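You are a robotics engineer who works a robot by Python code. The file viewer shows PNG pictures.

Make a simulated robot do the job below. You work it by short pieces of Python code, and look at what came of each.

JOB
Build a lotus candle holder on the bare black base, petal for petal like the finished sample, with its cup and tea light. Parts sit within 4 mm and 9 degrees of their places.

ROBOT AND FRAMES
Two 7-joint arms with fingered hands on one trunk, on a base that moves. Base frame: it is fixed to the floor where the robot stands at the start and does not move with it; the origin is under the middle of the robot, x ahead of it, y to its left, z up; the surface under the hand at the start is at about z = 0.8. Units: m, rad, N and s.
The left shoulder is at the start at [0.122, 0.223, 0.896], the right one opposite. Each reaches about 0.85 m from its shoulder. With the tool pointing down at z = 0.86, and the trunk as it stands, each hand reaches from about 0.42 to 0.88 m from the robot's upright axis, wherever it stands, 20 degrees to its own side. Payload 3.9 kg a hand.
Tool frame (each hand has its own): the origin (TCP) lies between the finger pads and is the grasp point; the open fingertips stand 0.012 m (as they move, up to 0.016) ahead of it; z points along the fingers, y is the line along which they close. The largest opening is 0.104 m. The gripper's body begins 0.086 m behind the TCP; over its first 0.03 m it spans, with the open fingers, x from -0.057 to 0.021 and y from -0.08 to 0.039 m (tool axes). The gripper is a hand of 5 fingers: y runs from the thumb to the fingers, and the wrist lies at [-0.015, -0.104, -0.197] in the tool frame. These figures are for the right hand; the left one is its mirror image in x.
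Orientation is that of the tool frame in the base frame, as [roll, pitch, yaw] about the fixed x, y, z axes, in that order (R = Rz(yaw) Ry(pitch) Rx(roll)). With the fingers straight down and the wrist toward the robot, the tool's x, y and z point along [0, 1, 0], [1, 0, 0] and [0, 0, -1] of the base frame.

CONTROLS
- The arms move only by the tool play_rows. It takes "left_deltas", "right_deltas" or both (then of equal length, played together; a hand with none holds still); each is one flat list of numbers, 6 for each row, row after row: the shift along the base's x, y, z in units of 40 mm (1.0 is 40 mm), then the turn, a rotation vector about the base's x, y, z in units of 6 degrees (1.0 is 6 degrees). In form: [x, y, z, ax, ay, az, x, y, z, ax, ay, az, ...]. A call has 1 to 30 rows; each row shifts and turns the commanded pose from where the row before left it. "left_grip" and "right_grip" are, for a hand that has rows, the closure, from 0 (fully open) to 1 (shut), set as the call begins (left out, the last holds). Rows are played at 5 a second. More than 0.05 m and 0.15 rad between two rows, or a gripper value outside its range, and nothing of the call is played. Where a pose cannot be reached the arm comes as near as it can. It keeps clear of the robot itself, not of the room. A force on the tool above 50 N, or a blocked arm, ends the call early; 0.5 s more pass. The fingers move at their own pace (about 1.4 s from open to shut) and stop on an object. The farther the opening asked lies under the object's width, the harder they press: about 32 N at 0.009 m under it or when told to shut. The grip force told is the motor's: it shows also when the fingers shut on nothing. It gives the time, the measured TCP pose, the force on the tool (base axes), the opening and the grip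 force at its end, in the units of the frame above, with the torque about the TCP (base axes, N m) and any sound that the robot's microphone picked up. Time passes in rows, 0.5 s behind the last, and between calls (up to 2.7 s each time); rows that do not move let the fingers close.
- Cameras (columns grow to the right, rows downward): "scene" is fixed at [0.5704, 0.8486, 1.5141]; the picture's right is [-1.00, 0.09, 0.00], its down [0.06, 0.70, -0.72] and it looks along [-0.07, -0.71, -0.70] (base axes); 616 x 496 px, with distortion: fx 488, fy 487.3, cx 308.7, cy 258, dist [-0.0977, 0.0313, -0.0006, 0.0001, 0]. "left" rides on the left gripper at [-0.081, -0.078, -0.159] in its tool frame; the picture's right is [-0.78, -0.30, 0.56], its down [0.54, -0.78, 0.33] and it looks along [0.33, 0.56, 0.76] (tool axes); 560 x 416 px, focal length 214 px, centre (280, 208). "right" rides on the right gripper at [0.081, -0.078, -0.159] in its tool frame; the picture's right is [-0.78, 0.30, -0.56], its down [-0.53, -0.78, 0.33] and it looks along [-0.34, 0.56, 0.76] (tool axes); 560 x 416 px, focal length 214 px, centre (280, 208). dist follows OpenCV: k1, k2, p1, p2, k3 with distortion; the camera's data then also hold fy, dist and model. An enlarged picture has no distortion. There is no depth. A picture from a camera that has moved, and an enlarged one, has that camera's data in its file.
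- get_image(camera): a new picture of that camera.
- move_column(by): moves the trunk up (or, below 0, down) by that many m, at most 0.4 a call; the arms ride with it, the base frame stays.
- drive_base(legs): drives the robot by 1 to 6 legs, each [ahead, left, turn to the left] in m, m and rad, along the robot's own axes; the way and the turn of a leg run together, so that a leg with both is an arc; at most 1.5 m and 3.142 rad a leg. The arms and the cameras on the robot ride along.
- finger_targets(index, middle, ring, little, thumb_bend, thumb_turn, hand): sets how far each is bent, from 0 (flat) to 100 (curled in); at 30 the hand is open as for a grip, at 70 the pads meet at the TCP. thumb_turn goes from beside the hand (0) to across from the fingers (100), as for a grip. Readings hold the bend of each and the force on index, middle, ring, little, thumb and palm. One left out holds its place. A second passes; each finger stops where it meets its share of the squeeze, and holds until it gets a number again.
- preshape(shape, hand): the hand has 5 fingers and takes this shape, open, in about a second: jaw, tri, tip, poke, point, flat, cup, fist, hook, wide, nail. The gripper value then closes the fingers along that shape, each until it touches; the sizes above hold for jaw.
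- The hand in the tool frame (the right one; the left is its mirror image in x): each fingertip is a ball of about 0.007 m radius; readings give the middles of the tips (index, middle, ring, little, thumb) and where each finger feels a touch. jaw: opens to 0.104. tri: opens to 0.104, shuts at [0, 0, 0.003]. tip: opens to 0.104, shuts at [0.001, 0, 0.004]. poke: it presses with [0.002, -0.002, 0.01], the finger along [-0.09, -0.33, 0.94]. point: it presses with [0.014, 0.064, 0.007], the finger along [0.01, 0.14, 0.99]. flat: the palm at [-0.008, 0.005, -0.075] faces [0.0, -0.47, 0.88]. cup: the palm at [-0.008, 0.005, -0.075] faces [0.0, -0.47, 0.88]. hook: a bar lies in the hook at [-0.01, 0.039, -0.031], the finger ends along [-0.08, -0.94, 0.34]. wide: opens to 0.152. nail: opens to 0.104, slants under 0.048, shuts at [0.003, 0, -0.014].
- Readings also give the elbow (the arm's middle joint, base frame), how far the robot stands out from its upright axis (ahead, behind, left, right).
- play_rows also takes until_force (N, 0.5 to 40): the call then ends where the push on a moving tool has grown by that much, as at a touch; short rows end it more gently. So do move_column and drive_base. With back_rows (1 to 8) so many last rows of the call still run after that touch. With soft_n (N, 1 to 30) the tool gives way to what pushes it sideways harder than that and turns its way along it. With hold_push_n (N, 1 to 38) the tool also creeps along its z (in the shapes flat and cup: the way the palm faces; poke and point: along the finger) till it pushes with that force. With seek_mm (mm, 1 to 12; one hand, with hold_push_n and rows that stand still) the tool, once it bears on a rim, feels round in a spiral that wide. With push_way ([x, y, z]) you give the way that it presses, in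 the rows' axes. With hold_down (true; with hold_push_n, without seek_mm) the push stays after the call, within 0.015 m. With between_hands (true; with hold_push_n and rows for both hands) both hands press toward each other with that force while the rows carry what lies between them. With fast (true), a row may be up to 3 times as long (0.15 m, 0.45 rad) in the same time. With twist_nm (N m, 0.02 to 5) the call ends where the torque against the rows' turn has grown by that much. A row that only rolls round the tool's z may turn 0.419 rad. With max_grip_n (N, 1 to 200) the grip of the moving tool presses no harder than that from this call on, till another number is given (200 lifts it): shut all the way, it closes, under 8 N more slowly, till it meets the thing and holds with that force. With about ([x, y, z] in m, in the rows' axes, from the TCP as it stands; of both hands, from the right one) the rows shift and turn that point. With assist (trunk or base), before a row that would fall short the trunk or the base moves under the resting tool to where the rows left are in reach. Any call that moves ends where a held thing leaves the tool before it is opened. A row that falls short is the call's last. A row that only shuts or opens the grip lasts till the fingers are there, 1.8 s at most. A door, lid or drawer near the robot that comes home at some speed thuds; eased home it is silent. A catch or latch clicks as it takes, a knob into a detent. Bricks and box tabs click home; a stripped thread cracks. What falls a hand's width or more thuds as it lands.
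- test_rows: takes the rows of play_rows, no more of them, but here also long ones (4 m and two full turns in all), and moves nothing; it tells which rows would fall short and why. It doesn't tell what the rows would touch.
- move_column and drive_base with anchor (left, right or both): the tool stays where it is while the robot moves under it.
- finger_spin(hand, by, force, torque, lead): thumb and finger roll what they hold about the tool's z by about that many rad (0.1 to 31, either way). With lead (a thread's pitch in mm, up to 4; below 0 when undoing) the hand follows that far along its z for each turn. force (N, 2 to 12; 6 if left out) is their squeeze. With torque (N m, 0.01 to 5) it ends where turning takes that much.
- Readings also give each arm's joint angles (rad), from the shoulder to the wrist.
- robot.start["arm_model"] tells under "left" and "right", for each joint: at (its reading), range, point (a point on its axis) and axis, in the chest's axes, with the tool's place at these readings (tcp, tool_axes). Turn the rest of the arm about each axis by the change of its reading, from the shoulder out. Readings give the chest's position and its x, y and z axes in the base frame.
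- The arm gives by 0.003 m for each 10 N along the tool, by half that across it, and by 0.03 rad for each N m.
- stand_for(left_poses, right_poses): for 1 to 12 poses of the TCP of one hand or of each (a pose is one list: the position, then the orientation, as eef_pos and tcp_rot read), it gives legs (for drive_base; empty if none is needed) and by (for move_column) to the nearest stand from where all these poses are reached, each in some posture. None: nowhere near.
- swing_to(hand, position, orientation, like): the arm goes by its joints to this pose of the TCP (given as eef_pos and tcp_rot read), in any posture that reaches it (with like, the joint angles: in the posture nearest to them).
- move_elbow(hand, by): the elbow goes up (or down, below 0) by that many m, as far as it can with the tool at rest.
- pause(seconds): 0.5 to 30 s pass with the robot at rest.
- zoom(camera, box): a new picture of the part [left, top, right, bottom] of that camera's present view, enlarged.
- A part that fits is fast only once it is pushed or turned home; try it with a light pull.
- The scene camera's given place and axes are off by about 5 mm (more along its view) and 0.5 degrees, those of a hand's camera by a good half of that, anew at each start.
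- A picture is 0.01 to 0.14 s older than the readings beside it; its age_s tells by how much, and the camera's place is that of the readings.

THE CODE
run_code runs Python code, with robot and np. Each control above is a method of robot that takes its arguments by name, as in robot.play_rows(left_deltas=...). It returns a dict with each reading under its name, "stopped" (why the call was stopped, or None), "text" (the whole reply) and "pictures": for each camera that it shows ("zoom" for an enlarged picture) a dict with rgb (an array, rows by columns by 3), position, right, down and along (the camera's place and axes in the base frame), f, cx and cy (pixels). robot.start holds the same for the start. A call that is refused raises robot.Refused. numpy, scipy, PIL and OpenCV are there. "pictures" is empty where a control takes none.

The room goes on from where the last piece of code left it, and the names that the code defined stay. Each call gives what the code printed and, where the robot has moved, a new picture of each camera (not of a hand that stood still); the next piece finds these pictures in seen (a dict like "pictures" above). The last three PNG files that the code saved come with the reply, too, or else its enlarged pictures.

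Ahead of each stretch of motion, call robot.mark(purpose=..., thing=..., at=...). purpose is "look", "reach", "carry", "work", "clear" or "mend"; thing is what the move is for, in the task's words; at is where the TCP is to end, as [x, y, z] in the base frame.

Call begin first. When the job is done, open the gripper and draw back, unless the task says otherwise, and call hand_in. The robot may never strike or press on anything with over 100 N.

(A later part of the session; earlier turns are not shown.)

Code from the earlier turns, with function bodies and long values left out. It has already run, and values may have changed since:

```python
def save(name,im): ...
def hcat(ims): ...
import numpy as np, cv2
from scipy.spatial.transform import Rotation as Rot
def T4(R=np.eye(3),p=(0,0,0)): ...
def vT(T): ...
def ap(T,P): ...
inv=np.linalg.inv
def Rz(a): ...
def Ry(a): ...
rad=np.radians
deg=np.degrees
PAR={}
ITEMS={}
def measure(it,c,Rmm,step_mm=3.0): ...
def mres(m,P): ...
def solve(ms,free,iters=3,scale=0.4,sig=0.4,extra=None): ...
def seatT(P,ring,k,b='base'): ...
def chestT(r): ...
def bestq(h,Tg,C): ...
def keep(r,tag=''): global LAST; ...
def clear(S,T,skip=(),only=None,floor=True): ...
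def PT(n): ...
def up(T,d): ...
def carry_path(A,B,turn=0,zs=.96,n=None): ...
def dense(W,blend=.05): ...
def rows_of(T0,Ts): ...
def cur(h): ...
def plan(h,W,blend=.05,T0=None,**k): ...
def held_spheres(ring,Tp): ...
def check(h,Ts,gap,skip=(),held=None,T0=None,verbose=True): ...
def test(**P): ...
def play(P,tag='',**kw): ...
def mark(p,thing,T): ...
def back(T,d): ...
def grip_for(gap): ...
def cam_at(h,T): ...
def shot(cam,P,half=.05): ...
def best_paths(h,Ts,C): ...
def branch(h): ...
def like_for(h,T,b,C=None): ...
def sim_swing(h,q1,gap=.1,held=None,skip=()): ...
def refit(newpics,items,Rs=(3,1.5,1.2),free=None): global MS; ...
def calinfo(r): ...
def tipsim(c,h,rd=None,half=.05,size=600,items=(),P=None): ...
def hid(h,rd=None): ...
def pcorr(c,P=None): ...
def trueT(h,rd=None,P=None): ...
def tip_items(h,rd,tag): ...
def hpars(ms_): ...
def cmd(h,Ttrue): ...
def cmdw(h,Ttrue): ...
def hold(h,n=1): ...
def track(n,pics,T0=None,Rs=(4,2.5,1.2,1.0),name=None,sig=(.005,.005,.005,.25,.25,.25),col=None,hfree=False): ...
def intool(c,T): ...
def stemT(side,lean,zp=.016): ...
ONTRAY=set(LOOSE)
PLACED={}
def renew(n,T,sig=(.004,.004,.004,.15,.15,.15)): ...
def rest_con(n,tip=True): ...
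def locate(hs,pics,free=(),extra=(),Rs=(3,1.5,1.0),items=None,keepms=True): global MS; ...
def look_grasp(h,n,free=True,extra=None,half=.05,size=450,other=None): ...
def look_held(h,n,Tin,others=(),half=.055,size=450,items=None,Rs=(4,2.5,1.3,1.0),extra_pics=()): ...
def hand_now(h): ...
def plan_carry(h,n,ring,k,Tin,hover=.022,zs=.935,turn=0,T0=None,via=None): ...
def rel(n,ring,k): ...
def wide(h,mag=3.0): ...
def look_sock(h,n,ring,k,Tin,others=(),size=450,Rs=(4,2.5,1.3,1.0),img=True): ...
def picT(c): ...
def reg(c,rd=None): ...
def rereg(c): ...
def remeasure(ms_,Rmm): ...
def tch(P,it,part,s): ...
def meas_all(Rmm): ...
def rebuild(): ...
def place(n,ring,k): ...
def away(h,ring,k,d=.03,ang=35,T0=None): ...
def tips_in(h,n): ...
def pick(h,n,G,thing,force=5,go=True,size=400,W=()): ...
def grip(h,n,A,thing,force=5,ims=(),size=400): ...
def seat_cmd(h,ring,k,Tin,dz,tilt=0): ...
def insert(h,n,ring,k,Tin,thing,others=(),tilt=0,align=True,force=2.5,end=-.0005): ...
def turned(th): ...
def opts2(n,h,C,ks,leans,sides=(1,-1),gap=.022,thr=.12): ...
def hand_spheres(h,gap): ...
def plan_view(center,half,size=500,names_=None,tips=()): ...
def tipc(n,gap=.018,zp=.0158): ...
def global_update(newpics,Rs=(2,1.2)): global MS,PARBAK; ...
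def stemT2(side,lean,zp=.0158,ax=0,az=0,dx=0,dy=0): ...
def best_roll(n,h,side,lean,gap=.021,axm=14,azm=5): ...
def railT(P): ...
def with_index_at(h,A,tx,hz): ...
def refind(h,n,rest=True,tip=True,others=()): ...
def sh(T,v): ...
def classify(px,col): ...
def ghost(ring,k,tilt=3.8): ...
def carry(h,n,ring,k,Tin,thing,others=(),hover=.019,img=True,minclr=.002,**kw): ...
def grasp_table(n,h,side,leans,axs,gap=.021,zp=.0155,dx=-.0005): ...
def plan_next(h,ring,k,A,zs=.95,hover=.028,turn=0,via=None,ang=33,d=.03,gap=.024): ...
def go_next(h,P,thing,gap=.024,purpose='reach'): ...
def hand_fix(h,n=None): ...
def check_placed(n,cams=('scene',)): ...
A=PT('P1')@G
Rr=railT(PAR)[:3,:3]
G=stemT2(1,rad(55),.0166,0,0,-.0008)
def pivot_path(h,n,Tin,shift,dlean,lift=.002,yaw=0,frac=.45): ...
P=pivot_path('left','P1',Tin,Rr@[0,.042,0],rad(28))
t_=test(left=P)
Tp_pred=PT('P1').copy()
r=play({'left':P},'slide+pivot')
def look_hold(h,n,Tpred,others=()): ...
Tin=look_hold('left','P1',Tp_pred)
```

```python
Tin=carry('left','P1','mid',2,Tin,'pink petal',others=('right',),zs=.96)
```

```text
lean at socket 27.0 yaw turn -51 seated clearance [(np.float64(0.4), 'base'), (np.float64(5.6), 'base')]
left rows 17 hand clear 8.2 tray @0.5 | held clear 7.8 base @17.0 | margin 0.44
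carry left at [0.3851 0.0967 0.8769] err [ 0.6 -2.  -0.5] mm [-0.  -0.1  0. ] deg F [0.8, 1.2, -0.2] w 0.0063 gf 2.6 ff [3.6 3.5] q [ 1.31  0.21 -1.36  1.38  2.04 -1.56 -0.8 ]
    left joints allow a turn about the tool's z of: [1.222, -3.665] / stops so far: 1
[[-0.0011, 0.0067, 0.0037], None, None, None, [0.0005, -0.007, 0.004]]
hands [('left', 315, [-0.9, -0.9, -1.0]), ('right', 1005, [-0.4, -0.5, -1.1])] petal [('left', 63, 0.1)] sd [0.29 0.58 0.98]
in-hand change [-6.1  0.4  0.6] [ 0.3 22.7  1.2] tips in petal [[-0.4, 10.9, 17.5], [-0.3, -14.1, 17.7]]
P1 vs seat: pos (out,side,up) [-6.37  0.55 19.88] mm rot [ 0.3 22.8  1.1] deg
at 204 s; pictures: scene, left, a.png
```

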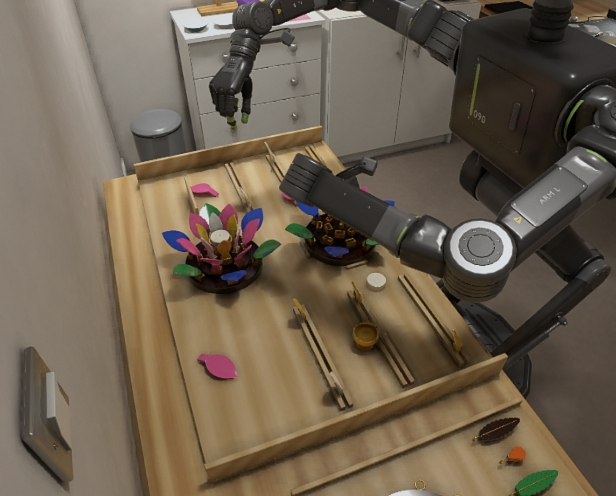

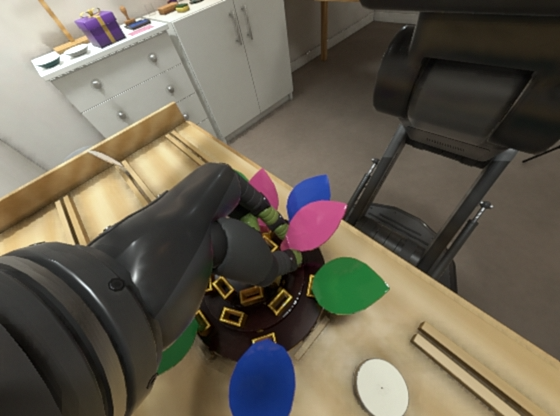

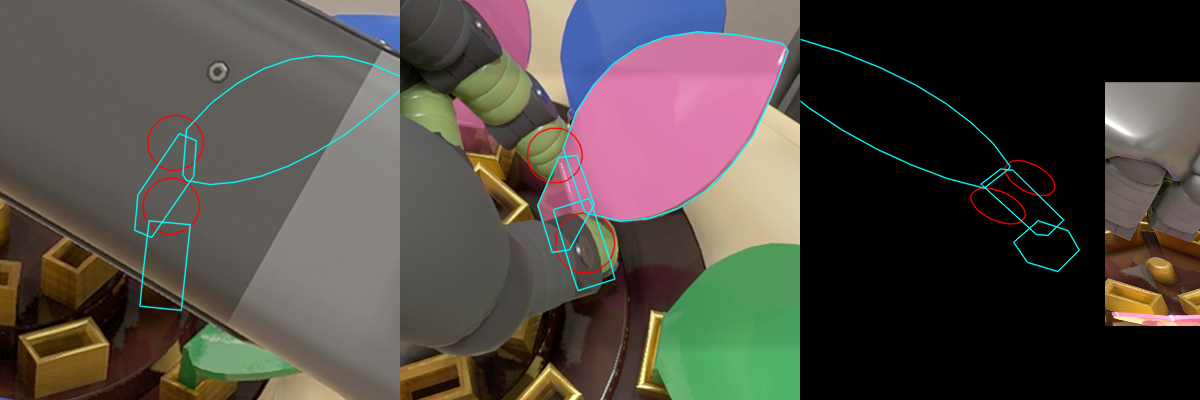

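```python
G_=inv(Tin); lean_now=deg(np.arctan2(G_[0,2],-G_[2,2])); LEANH=36.; t0=lean_now-LEANH; print(lean_now,t0)
def slant_cmd(h,ring,k,Tin,dz,tilt,t0,dx=0):
    "petal's end at height dz over the seat, tilted by tilt; the hand keeps the attitude it has at tilt t0"
    S=seatT(PAR,ring,k)@T4(p=(dx,0,dz)); H0=S@T4(Ry(rad(t0)))@inv(Tin); pin=np.array(LAST[h+'_fingertips'])[[0,4]].mean(0); pp=ap(inv(Tin),pin)
    H=H0.copy(); H[:3,3]+=ap(S@T4(Ry(rad(tilt))),pp)-ap(S@T4(Ry(rad(t0))),pp); return cmdw(h,H)
B=slant_cmd('left','mid',2,Tin,.002,3,t0); Bt=B.copy(); Bt[:3,3]+=trueT('left')[:3,3]-cur('left')[:3,3]
print([(round(x[0]*1000,1),x[1]) for x in (clear(hand_now('left')[:10],Bt),clear(hand_now('left')[10:],Bt))])
P=plan('left',[slant_cmd('left','mid',2,Tin,.0138,t0,t0)],v=.005,w=.05)
mark('carry','pink petal',B); r=play({'left':P},'align')
Tin=look_sock('left','P1','mid',2,Tin,img=True,size=400,Rs=(2.5,1.3,1.0))[0]
```

```text
49.77475038715775 13.774750387157752
[(np.float64(2.5), 'base'), (np.float64(2.7), 'base')]
align left at [0.3836 0.1    0.8706] err [ 1.4  2.1 -0.6] mm [-0.6 -0.1 -0. ] deg F [0.5, -0.5, -0.4] w 0.0063 gf 3.2 ff [3.6 3.5] q [ 1.3   0.14 -1.39  1.23  2.1  -1.67 -0.8 ]
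    left joints allow a turn about the tool's z of: [0.698, -3.316] / stops so far: 1
hands [('left', 340, [-1.0, 0.7, -1.0])] petal [('scene', 16, 0.06), ('left', 54, 0.08)] sd [0.4  0.44 0.42]
in-hand change [-0.6 -1.   1.3] [-0.3 -0.7 -1.2] tips in petal [[0.1, 11.7, 16.2], [0.8, -13.2, 16.4]]
P1 vs seat: pos (out,side,up) [-1.41 -1.67 14.74] mm rot [-0.1 13.4 -1.1] deg
at 205 s; pictures: scene, left, a.png
```

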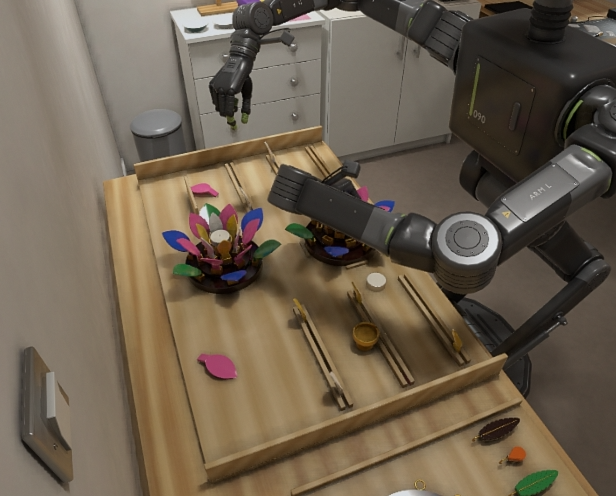

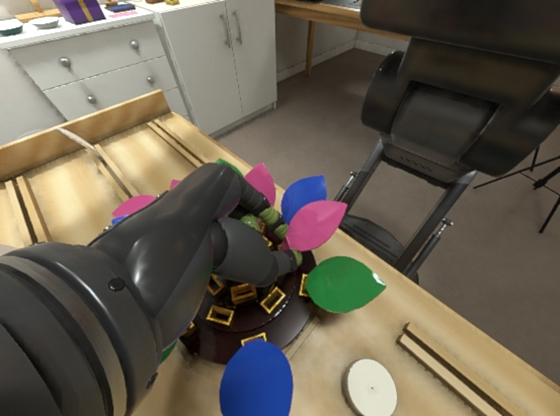

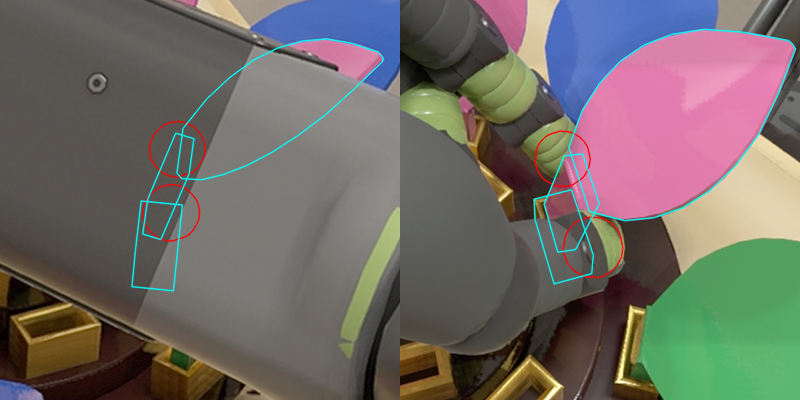

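```python
G_=inv(Tin); t0=deg(np.arctan2(G_[0,2],-G_[2,2]))-35.5; print(t0)
P=[slant_cmd('left','mid',2,Tin,dz,t0,t0,.0001) for dz in (.0135,.0122,.0105,.009,.0076)]
mark('work','pink petal',slant_cmd('left','mid',2,Tin,.002,3,t0)); r=play({'left':P},'dip',until_force=3)
Tin=look_sock('left','P1','mid',2,Tin,img=False,Rs=(2.5,1.3,1.0))[0]
v=vT(inv(seatT(PAR,'mid',2))@PT('P1'))
if v[2]<.0088 and np.linalg.norm(v[:2])<.0015:
    G_=inv(Tin); t0=deg(np.arctan2(G_[0,2],-G_[2,2]))-35.5
    P=[slant_cmd('left','mid',2,Tin,dz,t,t0,-.0002) for dz,t in ((.0073,t0*.8),(.0069,t0*.55),(.0062,4.5),(.0052,3),(.004,2.5),(.0026,2.5),(.0012,2.5))]
    r=play({'left':P},'right it',until_force=4)
    Tg=seatT(PAR,'mid',2)@T4(Ry(rad(3)),(0,0,.002)); Tin=look_sock('left','P1','mid',2,inv(trueT('left'))@Tg,img=True,size=400,Rs=(6,4,2.5,1.3,1.0))[0]
```

```text
13.569361119545277
dip left at [0.3806 0.0986 0.8643] err [-1.1 -0.2  0.8] mm [ 0.3  0.1 -0.1] deg F [0.3, -0.2, -0.3] w 0.0063 gf 2.8 ff [3.5 3.7] q [ 1.28  0.15 -1.39  1.24  2.08 -1.66 -0.8 ]
    left joints allow a turn about the tool's z of: [0.698, -3.316] / stops so far: 1
hands [('left', 352, [0.4, 0.0, -0.8])] petal [('scene', 20, 0.05), ('left', 53, 0.08)] sd [0.49 0.48 0.47]
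in-hand change [-0.7  0.2  0.2] [-0.   2.2 -0.8] tips in petal [[0.0, 11.5, 16.1], [1.0, -13.4, 16.2]]
P1 vs seat: pos (out,side,up) [-0.46 -0.01  7.79] mm rot [-0.3 15.5 -0.9] deg
right it left at [0.3838 0.0981 0.8589] err [-0.   0.2  0.5] mm [-0.  -0.3  0.3] deg F [-0.1, 0.2, 0.5] w 0.0063 gf 3.3 ff [3.5 3.7] q [ 1.27  0.15 -1.38  1.23  2.08 -1.64 -0.81]
    left joints allow a turn about the tool's z of: [0.698, -3.316] / stops so far: 1
hands [('left', 355, [0.1, 0.8, -0.9])] petal [('scene', 21, 0.05), ('left', 55, 0.07)] sd [0.57 0.56 0.46]
in-hand change [ 0.1 -0.5 -0.2] [-0.1  1.8 -0.9] tips in petal [[-0.6, 10.4, 16.7], [1.4, -13.1, 15.7]]
P1 vs seat: pos (out,side,up) [-0.61  0.27  2.44] mm rot [-0.2  4.8 -1. ] deg
at 209 s; pictures: scene, left, a.png
```

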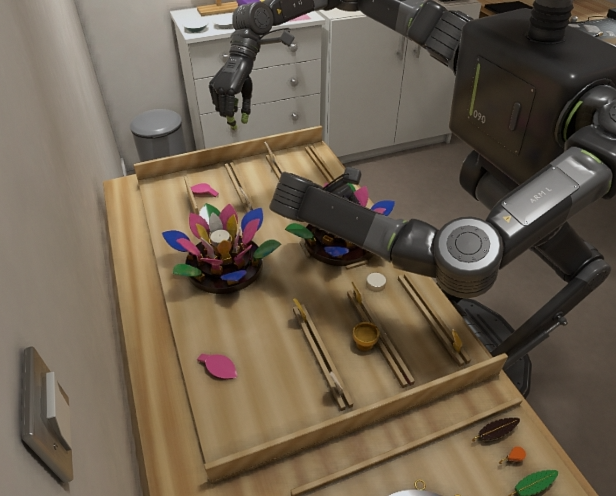

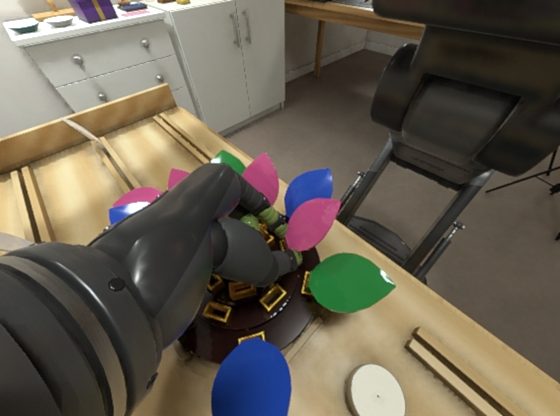

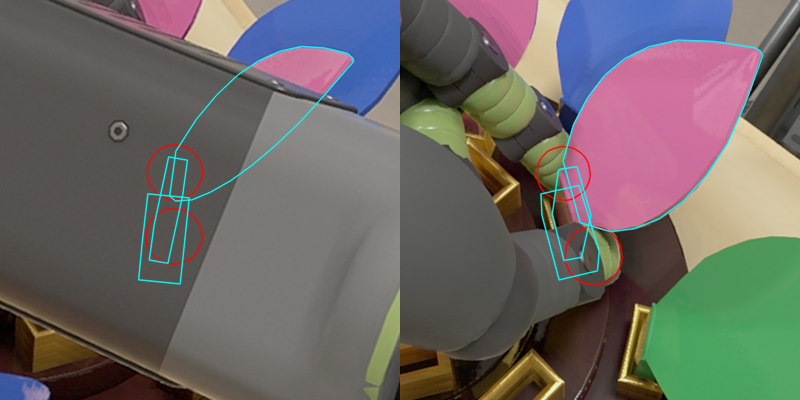

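```python
T=cur('left'); mark('work','pink petal',up(T,-.002)); r=play({'left':[up(T,-d) for d in (.001,.002,.0028)]},'press',until_force=2.5)
Tin=look_sock('left','P1','mid',2,Tin,img=False,Rs=(2.5,1.3,1.0))[0]; place('P1','mid',2)
Sb=seatT(PAR,'outer',1)
for lean in (10,20):
    Gp=T4(p=(-.0030,0,.0155))@stemT(-1,rad(lean),.0155); S=hand_spheres('left',.0)
    Tc=PT('B2')@Gp
    print(lean,[round(clear(S,up(Tc,d),only=('B2',),floor=False)[0]*1000,1) for d in (.002,0,-.002)],clear(S,up(Tc,-.004),skip=('B2',)),bestq('left',Tc,chestT(LAST))[1],like_for('left',Tc,3)[1])
Gp=T4(p=(-.0030,0,.0155))@stemT(-1,rad(15),.0155); Tc=PT('B2')@Gp
P=plan_next('left','mid',2,Tc,zs=.955,hover=.02,gap=.023); print(test(left=P+[Tc])[:200])
```

```text
STOPPED press stopped in row 3 (left hand): the force on the tool changed by as much as was asked; the commanded pose now lies on the row's line, as far along as the tool got
press left at [0.3831 0.0982 0.8571] err [-0.7  0.1  1. ] mm [ 0.1 -0.1 -0.2] deg F [0.3, 1.6, 1.5] w 0.0069 gf 4.1 ff [4.2 5.1] q [ 1.27  0.15 -1.38  1.23  2.07 -1.64 -0.81]
    left joints allow a turn about the tool's z of: [0.698, -3.316] / stops so far: 1 / stopped in row 3 (left hand): the force on the tool changed by as much as was asked; the commanded pose now lies on the row's line, as far along as the tool got
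hands [('left', 360, [0.8, 1.2, -1.4])] petal [('scene', 20, 0.08), ('left', 53, 0.08)] sd [0.59 0.5  0.43]
in-hand change [ 0.5 -0.5  0. ] [ 1.5 -2.   0.9] tips in petal [[-0.3, 11.3, 16.4], [0.9, -13.6, 15.2]]
P1 vs seat: pos (out,side,up) [-0.33  0.23  0.74] mm rot [ 1.3  2.8 -0.3] deg
10 [np.float64(1.2), np.float64(-0.4), np.float64(-2.0)] (np.float64(0.011260120223280682), 'base') 0.39774262442817276 0.39774262442817276
20 [np.float64(1.2), np.float64(-0.4), np.float64(-2.0)] (np.float64(0.011259082454283127), 'base') 0.3988002165220901 0.3988002165220901
yaw turn 86 centring -0.4 mm first rows [np.float64(3.3), np.float64(2.1), np.float64(1.4), np.float64(2.9), np.float64(23.3), np.float64(50.1)]
left rows 16 hand clear 10.2 P1 @0.5
every row is in reach
left fingertips at the last pose, as now bent (base frame): [[0.456, 0.145, 0.861], [0.441, 0.148, 0.919], [0.441, 0.164, 0.93], [0.443, 0.174, 0.938], [0.432, 0.153, 0.86]]
at 210 s; pictures: scene, a.png
```

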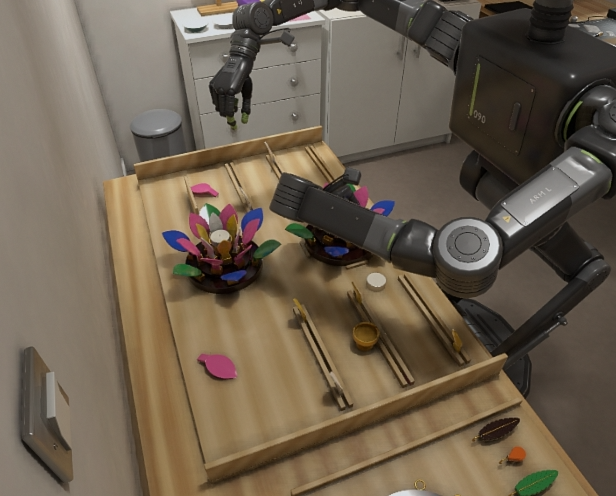

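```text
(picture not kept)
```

```python
if go_next('left',P,'blue petal',.023):
    hand_fix('left'); ims=check_placed('P1',('scene','left'))+check_placed('B2',('scene','left','right'))
    Tc=cmdw('left',PT('B2')@Gp)
    mark('work','blue petal',up(Tc,-.003))
    r=play({'left':[up(Tc,d) for d in (.016,.011,.007,.005)]},'shut+lower',left_grip=grip_for(.001),max_grip_n=3)
    hand_fix('left'); print(tips_in('left','B2').round(1).tolist())
    Tc=cmdw('left',PT('B2')@Gp)
    r=play({'left':[up(Tc,d) for d in (.003,.0015,0,-.0015,-.003,-.0045,-.006)]},'press B2',until_force=3)
    hand_fix('left'); print(tips_in('left','B2').round(1).tolist()); save('a.png',hcat(check_placed('B2',('scene','left','right'))))
```

```text
release+go left at [0.4447 0.1495 0.8856] err [0.6 0.6 0.8] mm [-0.1 -0.2  0.1] deg F [0.7, 0.0, 0.1] w 0.0253 gf 0.2 ff [0.1 0. ] q [ 1.47  0.43 -1.59  2.13  0.7  -1.42  1.11]
    left joints allow a turn about the tool's z of: [3.84, -1.92] / stops so far: 1
hand left res 0.18 n 1033 off [-0.4  0.5  0.7] sd [0.03 0.03 0.05] []
seated [('scene', 69, 0.11), ('left', 62, 0.05)] P1 vs seat: pos (out,side,up) [-0.3   0.44  0.12] mm rot [-0.   3.7 -0.2] deg
hand right res 0.19 n 1020 off [-0.4 -0.3 -1. ] sd [0.07 0.06 0.09] []
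seated [('scene', 46, 0.1), ('left', 37, 0.18), ('right', 40, 0.16)] B2 vs seat: pos (out,side,up) [-0.18 -0.32  1.41] mm rot [0.5 4.5 0.1] deg
shut+lower left at [0.4442 0.1471 0.8678] err [ 0.6 -1.8 -1.6] mm [ 0.   0.2 -0.3] deg F [0.1, 0.3, -0.1] w 0.0000 gf 0.6 ff [0.  0.1] q [ 1.44  0.42 -1.62  2.12  0.66 -1.42  1.12]
    left joints allow a turn about the tool's z of: [3.84, -1.92] / stops so far: 1
hand left res 0.17 n 1028 off [-0.3 -0.2 -0.6] sd [0.03 0.03 0.06] []
[[-6.1, -8.8, 34.9], [-5.1, 4.0, 35.5]]
STOPPED press B2 stopped in row 5 (left hand): the force on the tool changed by as much as was asked; the commanded pose now lies on the row's line, as far along as the tool got
press B2 left at [0.4442 0.1495 0.8658] err [-0.1  0.7  8.7] mm [ 0.1 -0.   0.2] deg F [-0.6, -0.2, 0.3] w 0.0000 gf 3.2 ff [0.1 0. ] q [ 1.45  0.42 -1.64  2.12  0.66 -1.42  1.14]
    left joints allow a turn about the tool's z of: [3.84, -1.92] / stops so far: 1 / stopped in row 5 (left hand): the force on the tool changed by as much as was asked; the commanded pose now lies on the row's line, as far along as the tool got
hand left res 0.18 n 1036 off [-0.6 -0.3  0.2] sd [0.03 0.03 0.06] []
[[-4.1, -7.7, 31.8], [-3.1, 3.4, 33.1]]
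hand right res 0.19 n 1006 off [-0.5 -0.5 -1. ] sd [0.07 0.06 0.09] []
seated [('scene', 42, 0.05), ('left', 35, 0.12), ('right', 18, 0.66)] B2 vs seat: pos (out,side,up) [-0.38 -0.33  0.3 ] mm rot [-0.7  4.3 -0.1] deg
at 218 s; pictures: scene, left, a.png
```

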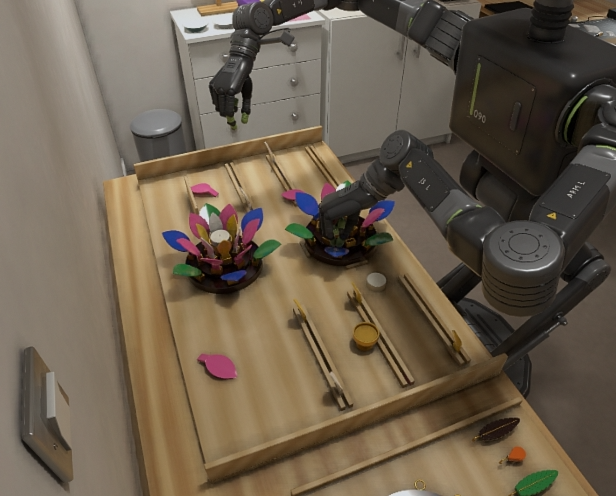

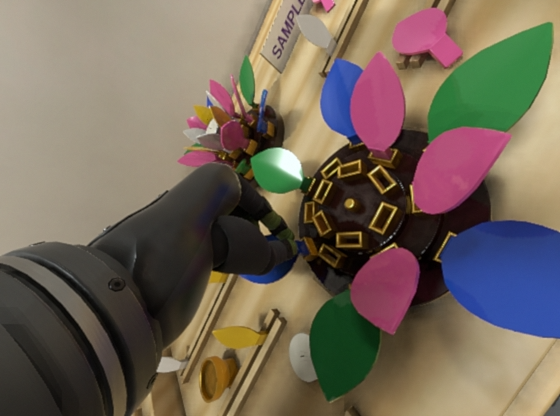

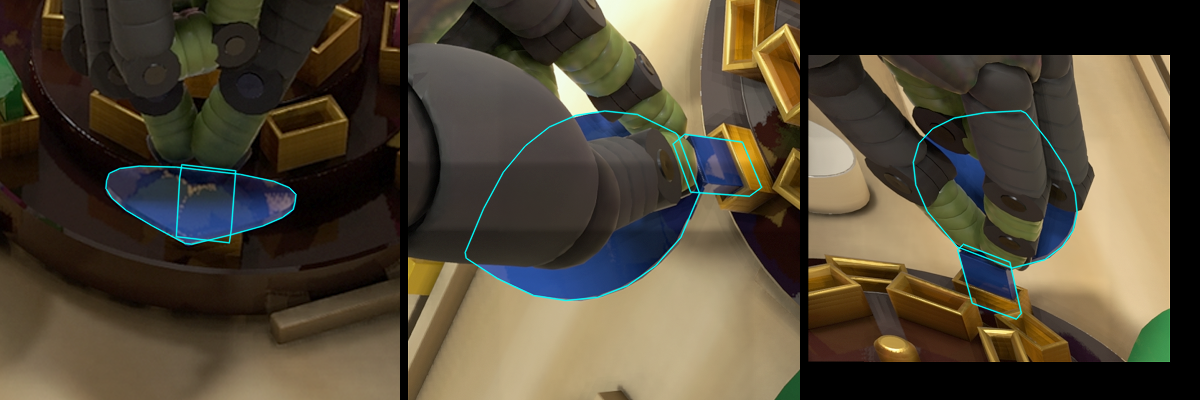

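```python
G=stemT2(-1,rad(35),.0155,0,0,-.0013); A=PT('P3')@G
def plan_free(h,A,zs=.97,hover=.028,turn=0,first=.035,gap=.024,via=None,lift=None):
    T1=up(cur(h),first) if lift is None else lift; H=up(A,hover); W,dy=carry_path(T1,H,turn,zs=zs); W=W[1:-1]; n_=len(W)
    pa=np.r_[T1[:2,3],max(zs-.01,T1[2,3]+.01)]; pb=np.r_[H[:2,3],max(zs-.01,H[2,3])]
    for i,w in enumerate(W):
        t=i/(n_-1); w[:3,3]=pa*(1-t)+pb*t+[0,0,.04*t*(1-t)]
        if via is not None: w[:3,3]+=4*t*(1-t)*np.array(via)
    P=plan(h,[T1]+W+[H],blend=[.015]+[.04]*n_,v=.042,w=.145); print('yaw turn %.0f'%deg(dy)); check(h,P[1:],gap,T0=P[0]); return P
P=plan_free('left',A,zs=.965,via=[-.03,.03,0])
if go_next('left',P,'pink petal',.024):
    pics=hand_fix('left','P3')
    Tin=pick('left','P3',G,'pink petal')
```

```text
yaw turn 69
left rows 15 hand clear 19.6 P3 @15.0
release+go left at [0.6979 0.3658 0.8484] err [-0.9  0.1 -1.6] mm [ 0.2 -0.2  0.3] deg F [0.3, 0.7, -0.1] w 0.0216 gf 0.0 ff [0.  0.1] q [ 1.29  0.36 -1.32  1.1   0.55 -1.    1.73]
    left joints allow a turn about the tool's z of: [0.873, -0.873] / stops so far: 1
hand left res 0.12 n 72 off [-1.5 -1.3  0.3] sd [0.09 0.08 0.2 ] [('P3', 'l', 33, 0.14)]
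left rows 5 hand clear 1.7 tray @5.0 | margin 0.60
descend left at [0.7005 0.3667 0.8227] err [ 2.2 -0.9  1. ] mm [-0.1 -0.1 -0.3] deg F [-1.0, 0.0, 1.8] w 0.0217 gf 0.0 ff [0.  2.2] q [ 1.26  0.35 -1.32  1.04  0.53 -0.93  1.72]
    left joints allow a turn about the tool's z of: [0.873, -0.873] / stops so far: 1
hand left res 0.11 n 64 off [1.2 0.  0.2] sd [0.25 0.26 0.57] [('P3', 'l', 43, 0.12)]
tips [[-0.8, -21.9, 16.1], [-0.4, 15.9, 15.6]]
left to go 1.9 mm
grip left at [0.6971 0.3653 0.8228] err [-2.5  0.2 -0. ] mm [-0.4  0.   0.2] deg F [-0.7, -0.5, -0.5] w 0.0088 gf 3.0 ff [3.  3.5] q [ 1.25  0.34 -1.32  1.05  0.52 -0.95  1.73]
    left joints allow a turn about the tool's z of: [0.873, -0.873] / stops so far: 1
[[-0.001, 0.0053, 0.0035], None, None, None, [0.0006, -0.01, 0.0033]]
hand left res 0.00 n 1 off [0.  1.1 0.9] sd [0.7 0.7 0.7] []
petal moved [ 0.4  0.8 -0.2] [-0.1 -1.5 -1.4] tips [[-1.2, -11.7, 13.5], [-1.7, 13.7, 15.8]] [('left', 25, 0.1), ('scene', 16, 0.14)]
at 224 s; pictures: scene, left, a.png
```

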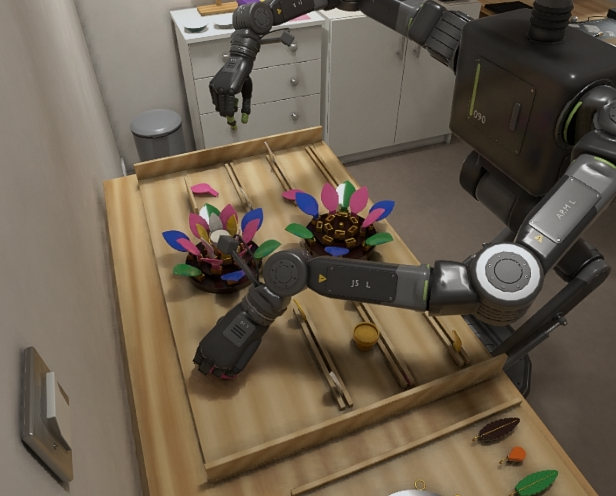

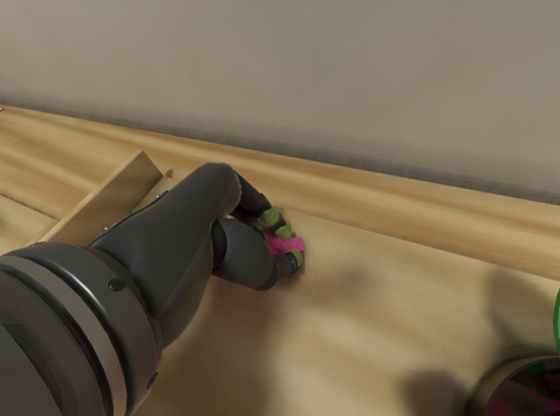

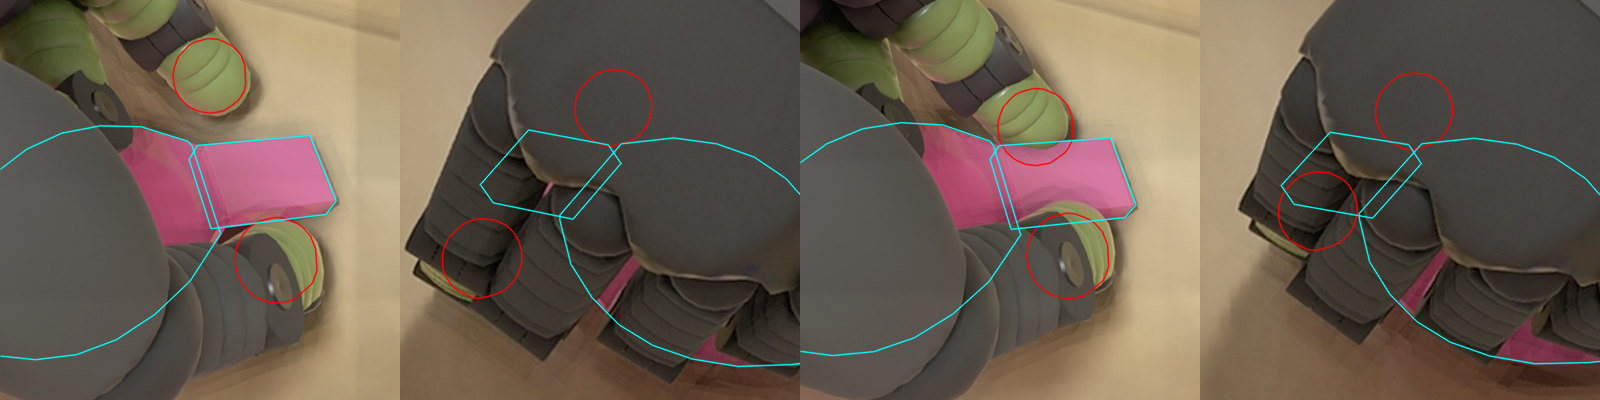

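```python
Tin=carry('left','P3','mid',5,Tin,'pink petal',others=('right',),zs=.975,via=[-.02,.02,0])
```

```text
lean at socket 33.5 yaw turn -159 seated clearance [(np.float64(-1.1), 'base'), (np.float64(3.9), 'base')]
left rows 29 hand clear 9.3 tray @0.5 | held clear 8.2 base @29.0 | margin 0.50
carry left at [0.4686 0.0752 0.8745] err [ 2.4  2.  -2.3] mm [-0.3  0.1 -0.3] deg F [-0.7, -0.7, -0.6] w 0.0082 gf 2.4 ff [3.1 3.2] q [ 1.28  0.47 -1.42  1.88  1.42 -0.79 -1.02]
    left joints allow a turn about the tool's z of: [3.491, -2.094] / stops so far: 1
[[-0.0015, 0.0053, 0.0035], None, None, None, [-0.0007, -0.0094, 0.0021]]
hands [('left', 677, [-0.7, 1.3, -1.0]), ('right', 874, [-0.5, -0.4, -1.0])] petal [('scene', 57, 0.05), ('left', 16, 0.11), ('right', 49, 0.1)] sd [0.15 0.26 0.13]
in-hand change [-1.2 -0.2  0. ] [0.5 5.8 0.8] tips in petal [[-1.6, -11.4, 13.5], [-1.9, 14.1, 15.5]]
P3 vs seat: pos (out,side,up) [-1.28 -0.02 17.97] mm rot [0.3 6.  0.6] deg
at 230 s; pictures: scene, left, a.png
```

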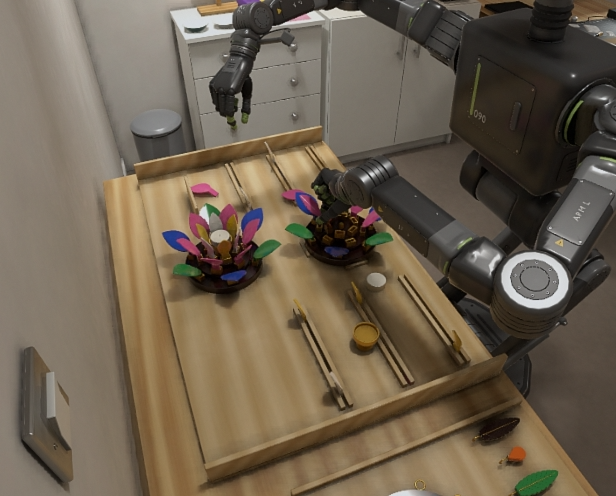

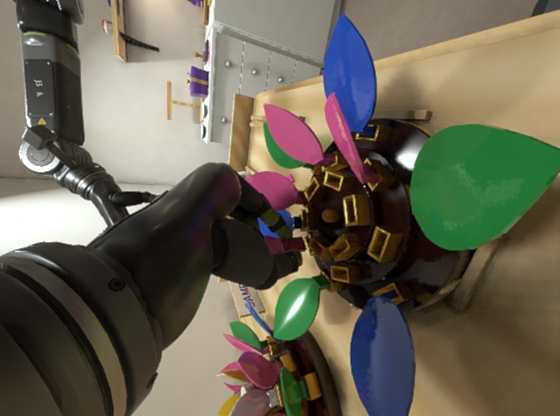

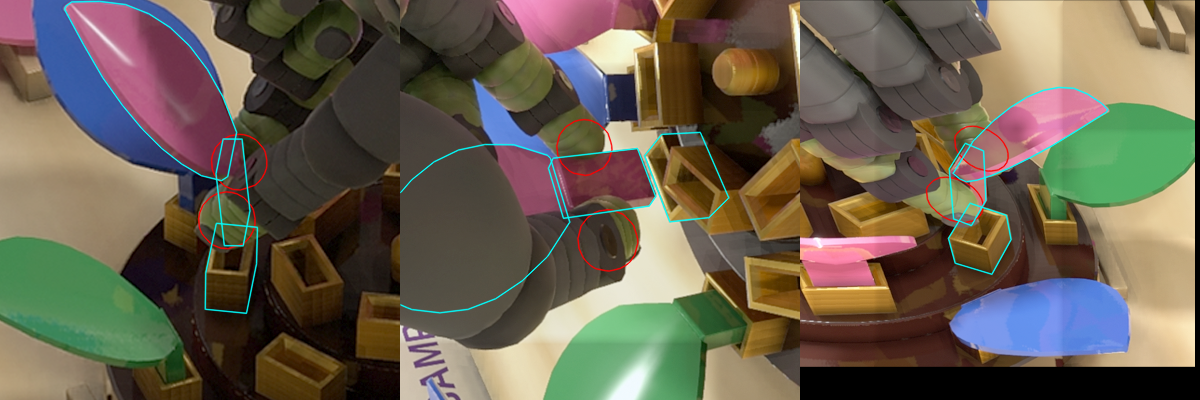

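```python
Tin,ok=insert('left','P3','mid',5,Tin,'pink petal',others=('right',),tilt=2.5,end=-.0005); print(ok)
```

```text
seated clearance [(np.float64(-1.2), 'base'), (np.float64(2.5), 'base')]
align left at [0.4689 0.0748 0.8703] err [ 0.4 -0.6  0.2] mm [ 0.4 -0.3 -0.1] deg F [-0.5, -0.4, 0.7] w 0.0082 gf 2.7 ff [3.2 3.1] q [ 1.25  0.49 -1.43  1.9   1.36 -0.74 -1.04]
    left joints allow a turn about the tool's z of: [3.665, -1.92] / stops so far: 1
hands [('left', 633, [-0.6, 0.8, -1.1]), ('right', 878, [-0.4, -0.4, -1.0])] petal [('scene', 55, 0.07), ('left', 17, 0.08), ('right', 46, 0.14)] sd [0.14 0.23 0.12]
in-hand change [-0.   0.2  0. ] [ 0.2 -0.1 -0.1] tips in petal [[-1.5, -11.5, 13.6], [-1.8, 14.0, 15.5]]
P3 vs seat: pos (out,side,up) [ 0.19  0.33 13.91] mm rot [ 0.4  2.4 -0. ] deg
STOPPED insert stopped in row 7 (left hand): the force on the tool changed by as much as was asked; the commanded pose now lies on the row's line, as far along as the tool got
insert left at [0.4679 0.0751 0.8574] err [-0.6  0.4  1.5] mm [-0.2  0.1  0.2] deg F [0.3, -0.5, 1.5] w 0.0082 gf 3.0 ff [4.  3.8] q [ 1.23  0.49 -1.46  1.89  1.36 -0.7  -1.06]
    left joints allow a turn about the tool's z of: [3.84, -1.745] / stops so far: 1 / stopped in row 7 (left hand): the force on the tool changed by as much as was asked; the commanded pose now lies on the row's line, as far along as the tool got
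hands [('left', 584, [-0.1, 0.9, -0.8]), ('right', 868, [-0.5, -0.4, -1.0])] petal [('scene', 58, 0.06), ('left', 11, 0.12), ('right', 45, 0.1)] sd [0.15 0.32 0.14]
in-hand change [0.1 0.2 0.2] [ 0.6  0.3 -0.5] tips in petal [[-1.5, -11.6, 13.5], [-2.1, 13.9, 15.1]]
P3 vs seat: pos (out,side,up) [-0.16  0.34  1.34] mm rot [ 0.6  2.7 -0.5] deg
True
at 234 s; pictures: scene, left, a.png
```

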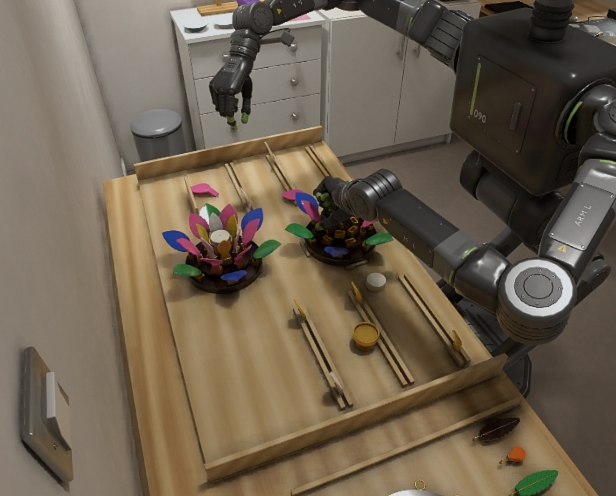

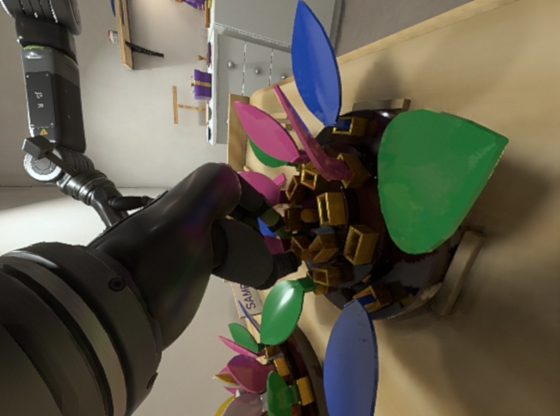

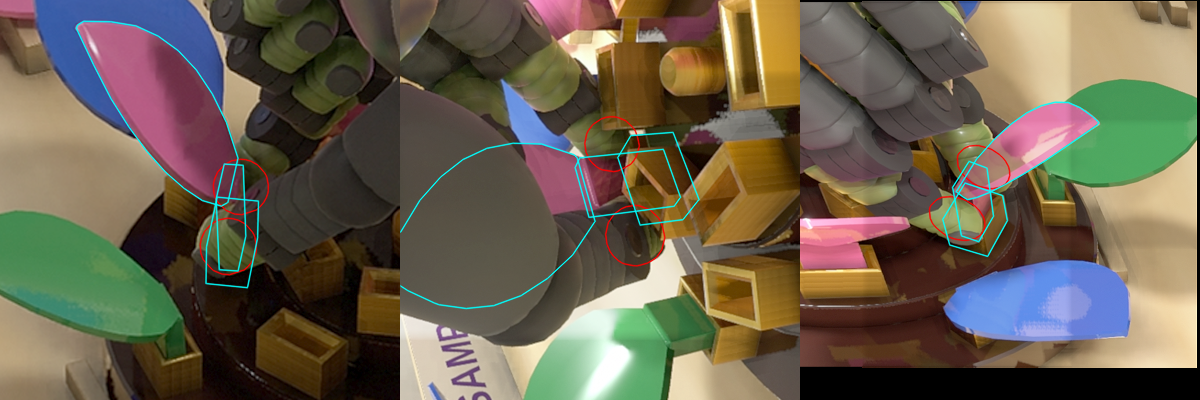

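```python
import inspect
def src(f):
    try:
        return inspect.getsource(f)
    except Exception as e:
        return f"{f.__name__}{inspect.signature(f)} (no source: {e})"
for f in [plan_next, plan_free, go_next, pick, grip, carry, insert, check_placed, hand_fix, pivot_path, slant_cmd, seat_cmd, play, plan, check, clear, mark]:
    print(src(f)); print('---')
print(cur('left')); print(cur('right'))
print(PAR.keys()); print(ONTRAY); print(PLACED)
```

```text
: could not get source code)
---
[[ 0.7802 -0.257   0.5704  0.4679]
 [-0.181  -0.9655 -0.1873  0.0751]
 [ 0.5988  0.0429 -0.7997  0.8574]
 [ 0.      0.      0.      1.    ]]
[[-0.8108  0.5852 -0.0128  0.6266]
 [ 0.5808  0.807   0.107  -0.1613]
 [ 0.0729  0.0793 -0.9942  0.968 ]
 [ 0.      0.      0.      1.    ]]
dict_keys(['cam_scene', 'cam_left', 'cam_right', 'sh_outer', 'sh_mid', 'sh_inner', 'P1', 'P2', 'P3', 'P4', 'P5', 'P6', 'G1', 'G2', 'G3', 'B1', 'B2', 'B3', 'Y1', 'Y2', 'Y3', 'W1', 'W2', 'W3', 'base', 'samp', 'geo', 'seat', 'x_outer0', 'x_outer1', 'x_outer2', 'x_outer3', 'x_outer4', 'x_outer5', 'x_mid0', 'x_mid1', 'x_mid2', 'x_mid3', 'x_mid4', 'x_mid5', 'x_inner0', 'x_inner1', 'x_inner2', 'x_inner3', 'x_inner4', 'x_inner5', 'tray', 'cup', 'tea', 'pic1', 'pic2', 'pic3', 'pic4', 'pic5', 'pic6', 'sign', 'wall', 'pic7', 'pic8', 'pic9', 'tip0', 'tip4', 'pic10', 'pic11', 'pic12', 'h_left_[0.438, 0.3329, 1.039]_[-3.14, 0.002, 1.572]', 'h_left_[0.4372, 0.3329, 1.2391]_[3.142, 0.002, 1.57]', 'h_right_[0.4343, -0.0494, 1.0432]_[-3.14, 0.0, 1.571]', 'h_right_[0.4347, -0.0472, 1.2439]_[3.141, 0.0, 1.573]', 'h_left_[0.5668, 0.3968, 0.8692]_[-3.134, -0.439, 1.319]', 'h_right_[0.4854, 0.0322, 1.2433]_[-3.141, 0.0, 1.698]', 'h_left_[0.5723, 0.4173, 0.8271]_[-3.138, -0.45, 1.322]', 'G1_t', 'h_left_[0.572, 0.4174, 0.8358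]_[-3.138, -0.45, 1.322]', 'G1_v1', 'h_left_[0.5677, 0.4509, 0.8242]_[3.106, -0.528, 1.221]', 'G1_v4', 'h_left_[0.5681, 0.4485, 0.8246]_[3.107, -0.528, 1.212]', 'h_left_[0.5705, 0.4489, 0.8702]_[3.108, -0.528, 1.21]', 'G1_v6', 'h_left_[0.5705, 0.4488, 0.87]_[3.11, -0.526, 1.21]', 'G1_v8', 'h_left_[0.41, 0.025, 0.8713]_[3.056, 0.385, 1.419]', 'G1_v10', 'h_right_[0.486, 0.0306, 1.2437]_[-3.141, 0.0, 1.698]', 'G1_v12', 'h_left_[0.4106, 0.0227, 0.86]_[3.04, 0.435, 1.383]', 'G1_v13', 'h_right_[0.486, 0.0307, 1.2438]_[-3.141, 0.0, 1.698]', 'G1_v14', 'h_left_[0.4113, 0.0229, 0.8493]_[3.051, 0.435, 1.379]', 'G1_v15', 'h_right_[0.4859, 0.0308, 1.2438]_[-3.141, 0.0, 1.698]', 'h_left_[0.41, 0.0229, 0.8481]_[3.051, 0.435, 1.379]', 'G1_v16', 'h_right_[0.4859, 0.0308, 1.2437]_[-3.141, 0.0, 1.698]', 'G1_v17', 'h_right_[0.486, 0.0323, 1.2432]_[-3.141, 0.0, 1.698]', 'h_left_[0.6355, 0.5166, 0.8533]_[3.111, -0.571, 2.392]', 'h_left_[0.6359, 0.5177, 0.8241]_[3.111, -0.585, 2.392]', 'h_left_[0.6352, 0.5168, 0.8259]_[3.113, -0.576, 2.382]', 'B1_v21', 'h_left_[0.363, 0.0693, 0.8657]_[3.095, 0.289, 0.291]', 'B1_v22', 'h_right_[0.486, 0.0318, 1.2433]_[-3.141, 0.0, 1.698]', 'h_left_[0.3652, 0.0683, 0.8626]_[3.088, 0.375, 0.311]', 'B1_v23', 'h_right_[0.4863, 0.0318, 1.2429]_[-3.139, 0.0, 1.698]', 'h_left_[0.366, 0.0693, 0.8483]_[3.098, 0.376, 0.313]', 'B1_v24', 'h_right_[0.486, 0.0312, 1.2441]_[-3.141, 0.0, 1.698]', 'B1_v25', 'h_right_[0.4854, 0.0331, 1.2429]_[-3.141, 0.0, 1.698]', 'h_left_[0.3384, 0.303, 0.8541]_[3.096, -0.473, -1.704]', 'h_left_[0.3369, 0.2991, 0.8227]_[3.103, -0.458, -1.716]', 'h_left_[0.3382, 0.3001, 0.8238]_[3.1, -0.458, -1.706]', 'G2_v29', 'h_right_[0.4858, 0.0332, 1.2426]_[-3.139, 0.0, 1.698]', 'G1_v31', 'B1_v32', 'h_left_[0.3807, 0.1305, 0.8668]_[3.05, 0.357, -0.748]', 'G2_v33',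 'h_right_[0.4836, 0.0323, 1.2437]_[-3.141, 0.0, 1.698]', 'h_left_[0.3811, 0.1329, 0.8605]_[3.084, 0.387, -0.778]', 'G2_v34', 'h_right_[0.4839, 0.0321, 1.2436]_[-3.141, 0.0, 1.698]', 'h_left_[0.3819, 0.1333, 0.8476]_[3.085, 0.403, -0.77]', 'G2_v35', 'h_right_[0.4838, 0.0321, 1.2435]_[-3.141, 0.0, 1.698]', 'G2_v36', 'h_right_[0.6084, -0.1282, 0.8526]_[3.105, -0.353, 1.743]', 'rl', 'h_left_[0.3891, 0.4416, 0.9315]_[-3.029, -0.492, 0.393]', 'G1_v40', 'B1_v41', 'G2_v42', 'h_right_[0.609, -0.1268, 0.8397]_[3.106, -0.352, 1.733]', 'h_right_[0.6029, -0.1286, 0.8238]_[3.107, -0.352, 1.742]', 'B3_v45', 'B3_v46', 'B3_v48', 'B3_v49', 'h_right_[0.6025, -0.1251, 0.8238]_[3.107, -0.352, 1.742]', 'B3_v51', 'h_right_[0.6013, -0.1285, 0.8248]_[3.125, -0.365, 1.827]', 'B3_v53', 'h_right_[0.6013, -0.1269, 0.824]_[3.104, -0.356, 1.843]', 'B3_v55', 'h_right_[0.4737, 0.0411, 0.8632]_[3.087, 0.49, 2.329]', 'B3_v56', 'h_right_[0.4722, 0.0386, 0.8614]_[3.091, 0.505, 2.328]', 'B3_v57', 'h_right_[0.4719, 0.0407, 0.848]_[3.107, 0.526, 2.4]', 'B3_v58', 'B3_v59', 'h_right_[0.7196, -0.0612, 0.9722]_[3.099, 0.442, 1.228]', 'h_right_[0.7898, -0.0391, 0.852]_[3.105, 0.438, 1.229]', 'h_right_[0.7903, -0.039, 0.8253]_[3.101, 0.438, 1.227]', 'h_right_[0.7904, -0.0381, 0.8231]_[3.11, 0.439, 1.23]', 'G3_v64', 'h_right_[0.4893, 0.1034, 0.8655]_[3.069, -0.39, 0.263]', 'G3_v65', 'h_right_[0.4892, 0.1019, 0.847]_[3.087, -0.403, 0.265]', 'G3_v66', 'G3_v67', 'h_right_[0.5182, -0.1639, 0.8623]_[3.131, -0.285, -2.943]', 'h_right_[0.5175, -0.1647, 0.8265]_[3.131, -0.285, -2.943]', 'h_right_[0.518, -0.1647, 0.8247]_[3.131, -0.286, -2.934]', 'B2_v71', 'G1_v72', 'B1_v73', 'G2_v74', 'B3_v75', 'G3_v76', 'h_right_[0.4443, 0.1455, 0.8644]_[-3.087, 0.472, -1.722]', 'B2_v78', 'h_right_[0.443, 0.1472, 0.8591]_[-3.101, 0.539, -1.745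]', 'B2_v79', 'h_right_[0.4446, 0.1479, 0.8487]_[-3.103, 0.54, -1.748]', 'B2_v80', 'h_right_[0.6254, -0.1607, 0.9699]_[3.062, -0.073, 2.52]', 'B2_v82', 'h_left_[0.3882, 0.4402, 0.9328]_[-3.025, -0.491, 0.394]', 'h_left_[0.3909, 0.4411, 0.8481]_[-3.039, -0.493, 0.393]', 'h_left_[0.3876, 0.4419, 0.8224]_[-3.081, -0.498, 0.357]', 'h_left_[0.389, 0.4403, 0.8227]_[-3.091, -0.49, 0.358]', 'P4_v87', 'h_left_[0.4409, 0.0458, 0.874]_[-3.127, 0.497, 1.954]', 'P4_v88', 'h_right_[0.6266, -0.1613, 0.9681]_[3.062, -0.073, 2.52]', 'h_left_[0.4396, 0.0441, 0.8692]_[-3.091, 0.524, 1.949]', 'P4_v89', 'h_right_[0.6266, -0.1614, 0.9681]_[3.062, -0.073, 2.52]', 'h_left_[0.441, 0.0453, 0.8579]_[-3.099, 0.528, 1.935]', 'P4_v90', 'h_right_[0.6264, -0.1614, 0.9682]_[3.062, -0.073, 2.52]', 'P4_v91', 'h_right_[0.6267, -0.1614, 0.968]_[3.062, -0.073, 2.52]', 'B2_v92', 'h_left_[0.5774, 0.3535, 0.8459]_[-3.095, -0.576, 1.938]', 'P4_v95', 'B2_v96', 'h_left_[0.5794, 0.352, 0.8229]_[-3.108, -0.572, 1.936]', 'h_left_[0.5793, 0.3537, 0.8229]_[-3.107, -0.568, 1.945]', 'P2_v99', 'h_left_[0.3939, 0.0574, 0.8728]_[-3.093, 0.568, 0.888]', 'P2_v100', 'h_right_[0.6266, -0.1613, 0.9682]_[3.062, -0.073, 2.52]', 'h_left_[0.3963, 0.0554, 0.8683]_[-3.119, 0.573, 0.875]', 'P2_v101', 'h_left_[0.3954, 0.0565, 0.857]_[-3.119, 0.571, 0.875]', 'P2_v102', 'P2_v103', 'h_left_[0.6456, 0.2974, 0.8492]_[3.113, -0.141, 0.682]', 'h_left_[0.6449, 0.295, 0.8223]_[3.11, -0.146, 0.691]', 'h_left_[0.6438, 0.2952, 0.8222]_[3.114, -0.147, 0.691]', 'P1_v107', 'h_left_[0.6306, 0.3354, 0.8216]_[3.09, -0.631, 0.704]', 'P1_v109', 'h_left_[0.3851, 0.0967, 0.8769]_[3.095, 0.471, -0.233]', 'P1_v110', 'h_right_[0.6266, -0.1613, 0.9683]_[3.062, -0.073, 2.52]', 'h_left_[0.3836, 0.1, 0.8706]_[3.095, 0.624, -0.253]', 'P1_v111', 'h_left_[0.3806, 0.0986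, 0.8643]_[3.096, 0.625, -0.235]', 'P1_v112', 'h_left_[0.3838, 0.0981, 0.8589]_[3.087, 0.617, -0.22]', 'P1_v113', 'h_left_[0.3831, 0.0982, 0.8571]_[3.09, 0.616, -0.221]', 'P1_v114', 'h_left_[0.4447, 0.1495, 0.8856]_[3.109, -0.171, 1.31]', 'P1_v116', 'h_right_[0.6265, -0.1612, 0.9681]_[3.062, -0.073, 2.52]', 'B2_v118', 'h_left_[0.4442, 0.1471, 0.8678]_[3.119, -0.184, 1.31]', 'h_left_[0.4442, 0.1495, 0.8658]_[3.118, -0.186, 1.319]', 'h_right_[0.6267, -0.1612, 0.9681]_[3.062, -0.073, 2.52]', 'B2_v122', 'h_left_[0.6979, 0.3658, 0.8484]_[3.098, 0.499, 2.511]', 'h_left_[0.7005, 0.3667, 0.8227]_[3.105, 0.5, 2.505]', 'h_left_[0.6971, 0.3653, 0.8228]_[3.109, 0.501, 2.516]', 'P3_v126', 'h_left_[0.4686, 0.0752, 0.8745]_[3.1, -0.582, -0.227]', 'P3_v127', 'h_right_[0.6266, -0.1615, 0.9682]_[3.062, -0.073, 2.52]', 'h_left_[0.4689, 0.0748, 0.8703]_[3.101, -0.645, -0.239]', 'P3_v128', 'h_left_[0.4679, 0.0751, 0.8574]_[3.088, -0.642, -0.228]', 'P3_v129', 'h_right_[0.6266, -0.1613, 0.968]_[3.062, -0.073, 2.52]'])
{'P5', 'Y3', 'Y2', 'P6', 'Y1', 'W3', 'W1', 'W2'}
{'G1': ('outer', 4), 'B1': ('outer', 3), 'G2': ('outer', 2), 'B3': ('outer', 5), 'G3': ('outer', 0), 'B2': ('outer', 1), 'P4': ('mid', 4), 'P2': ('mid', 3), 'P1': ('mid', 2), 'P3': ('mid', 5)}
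at 234 s; pictures: none, as the robot has not moved
```

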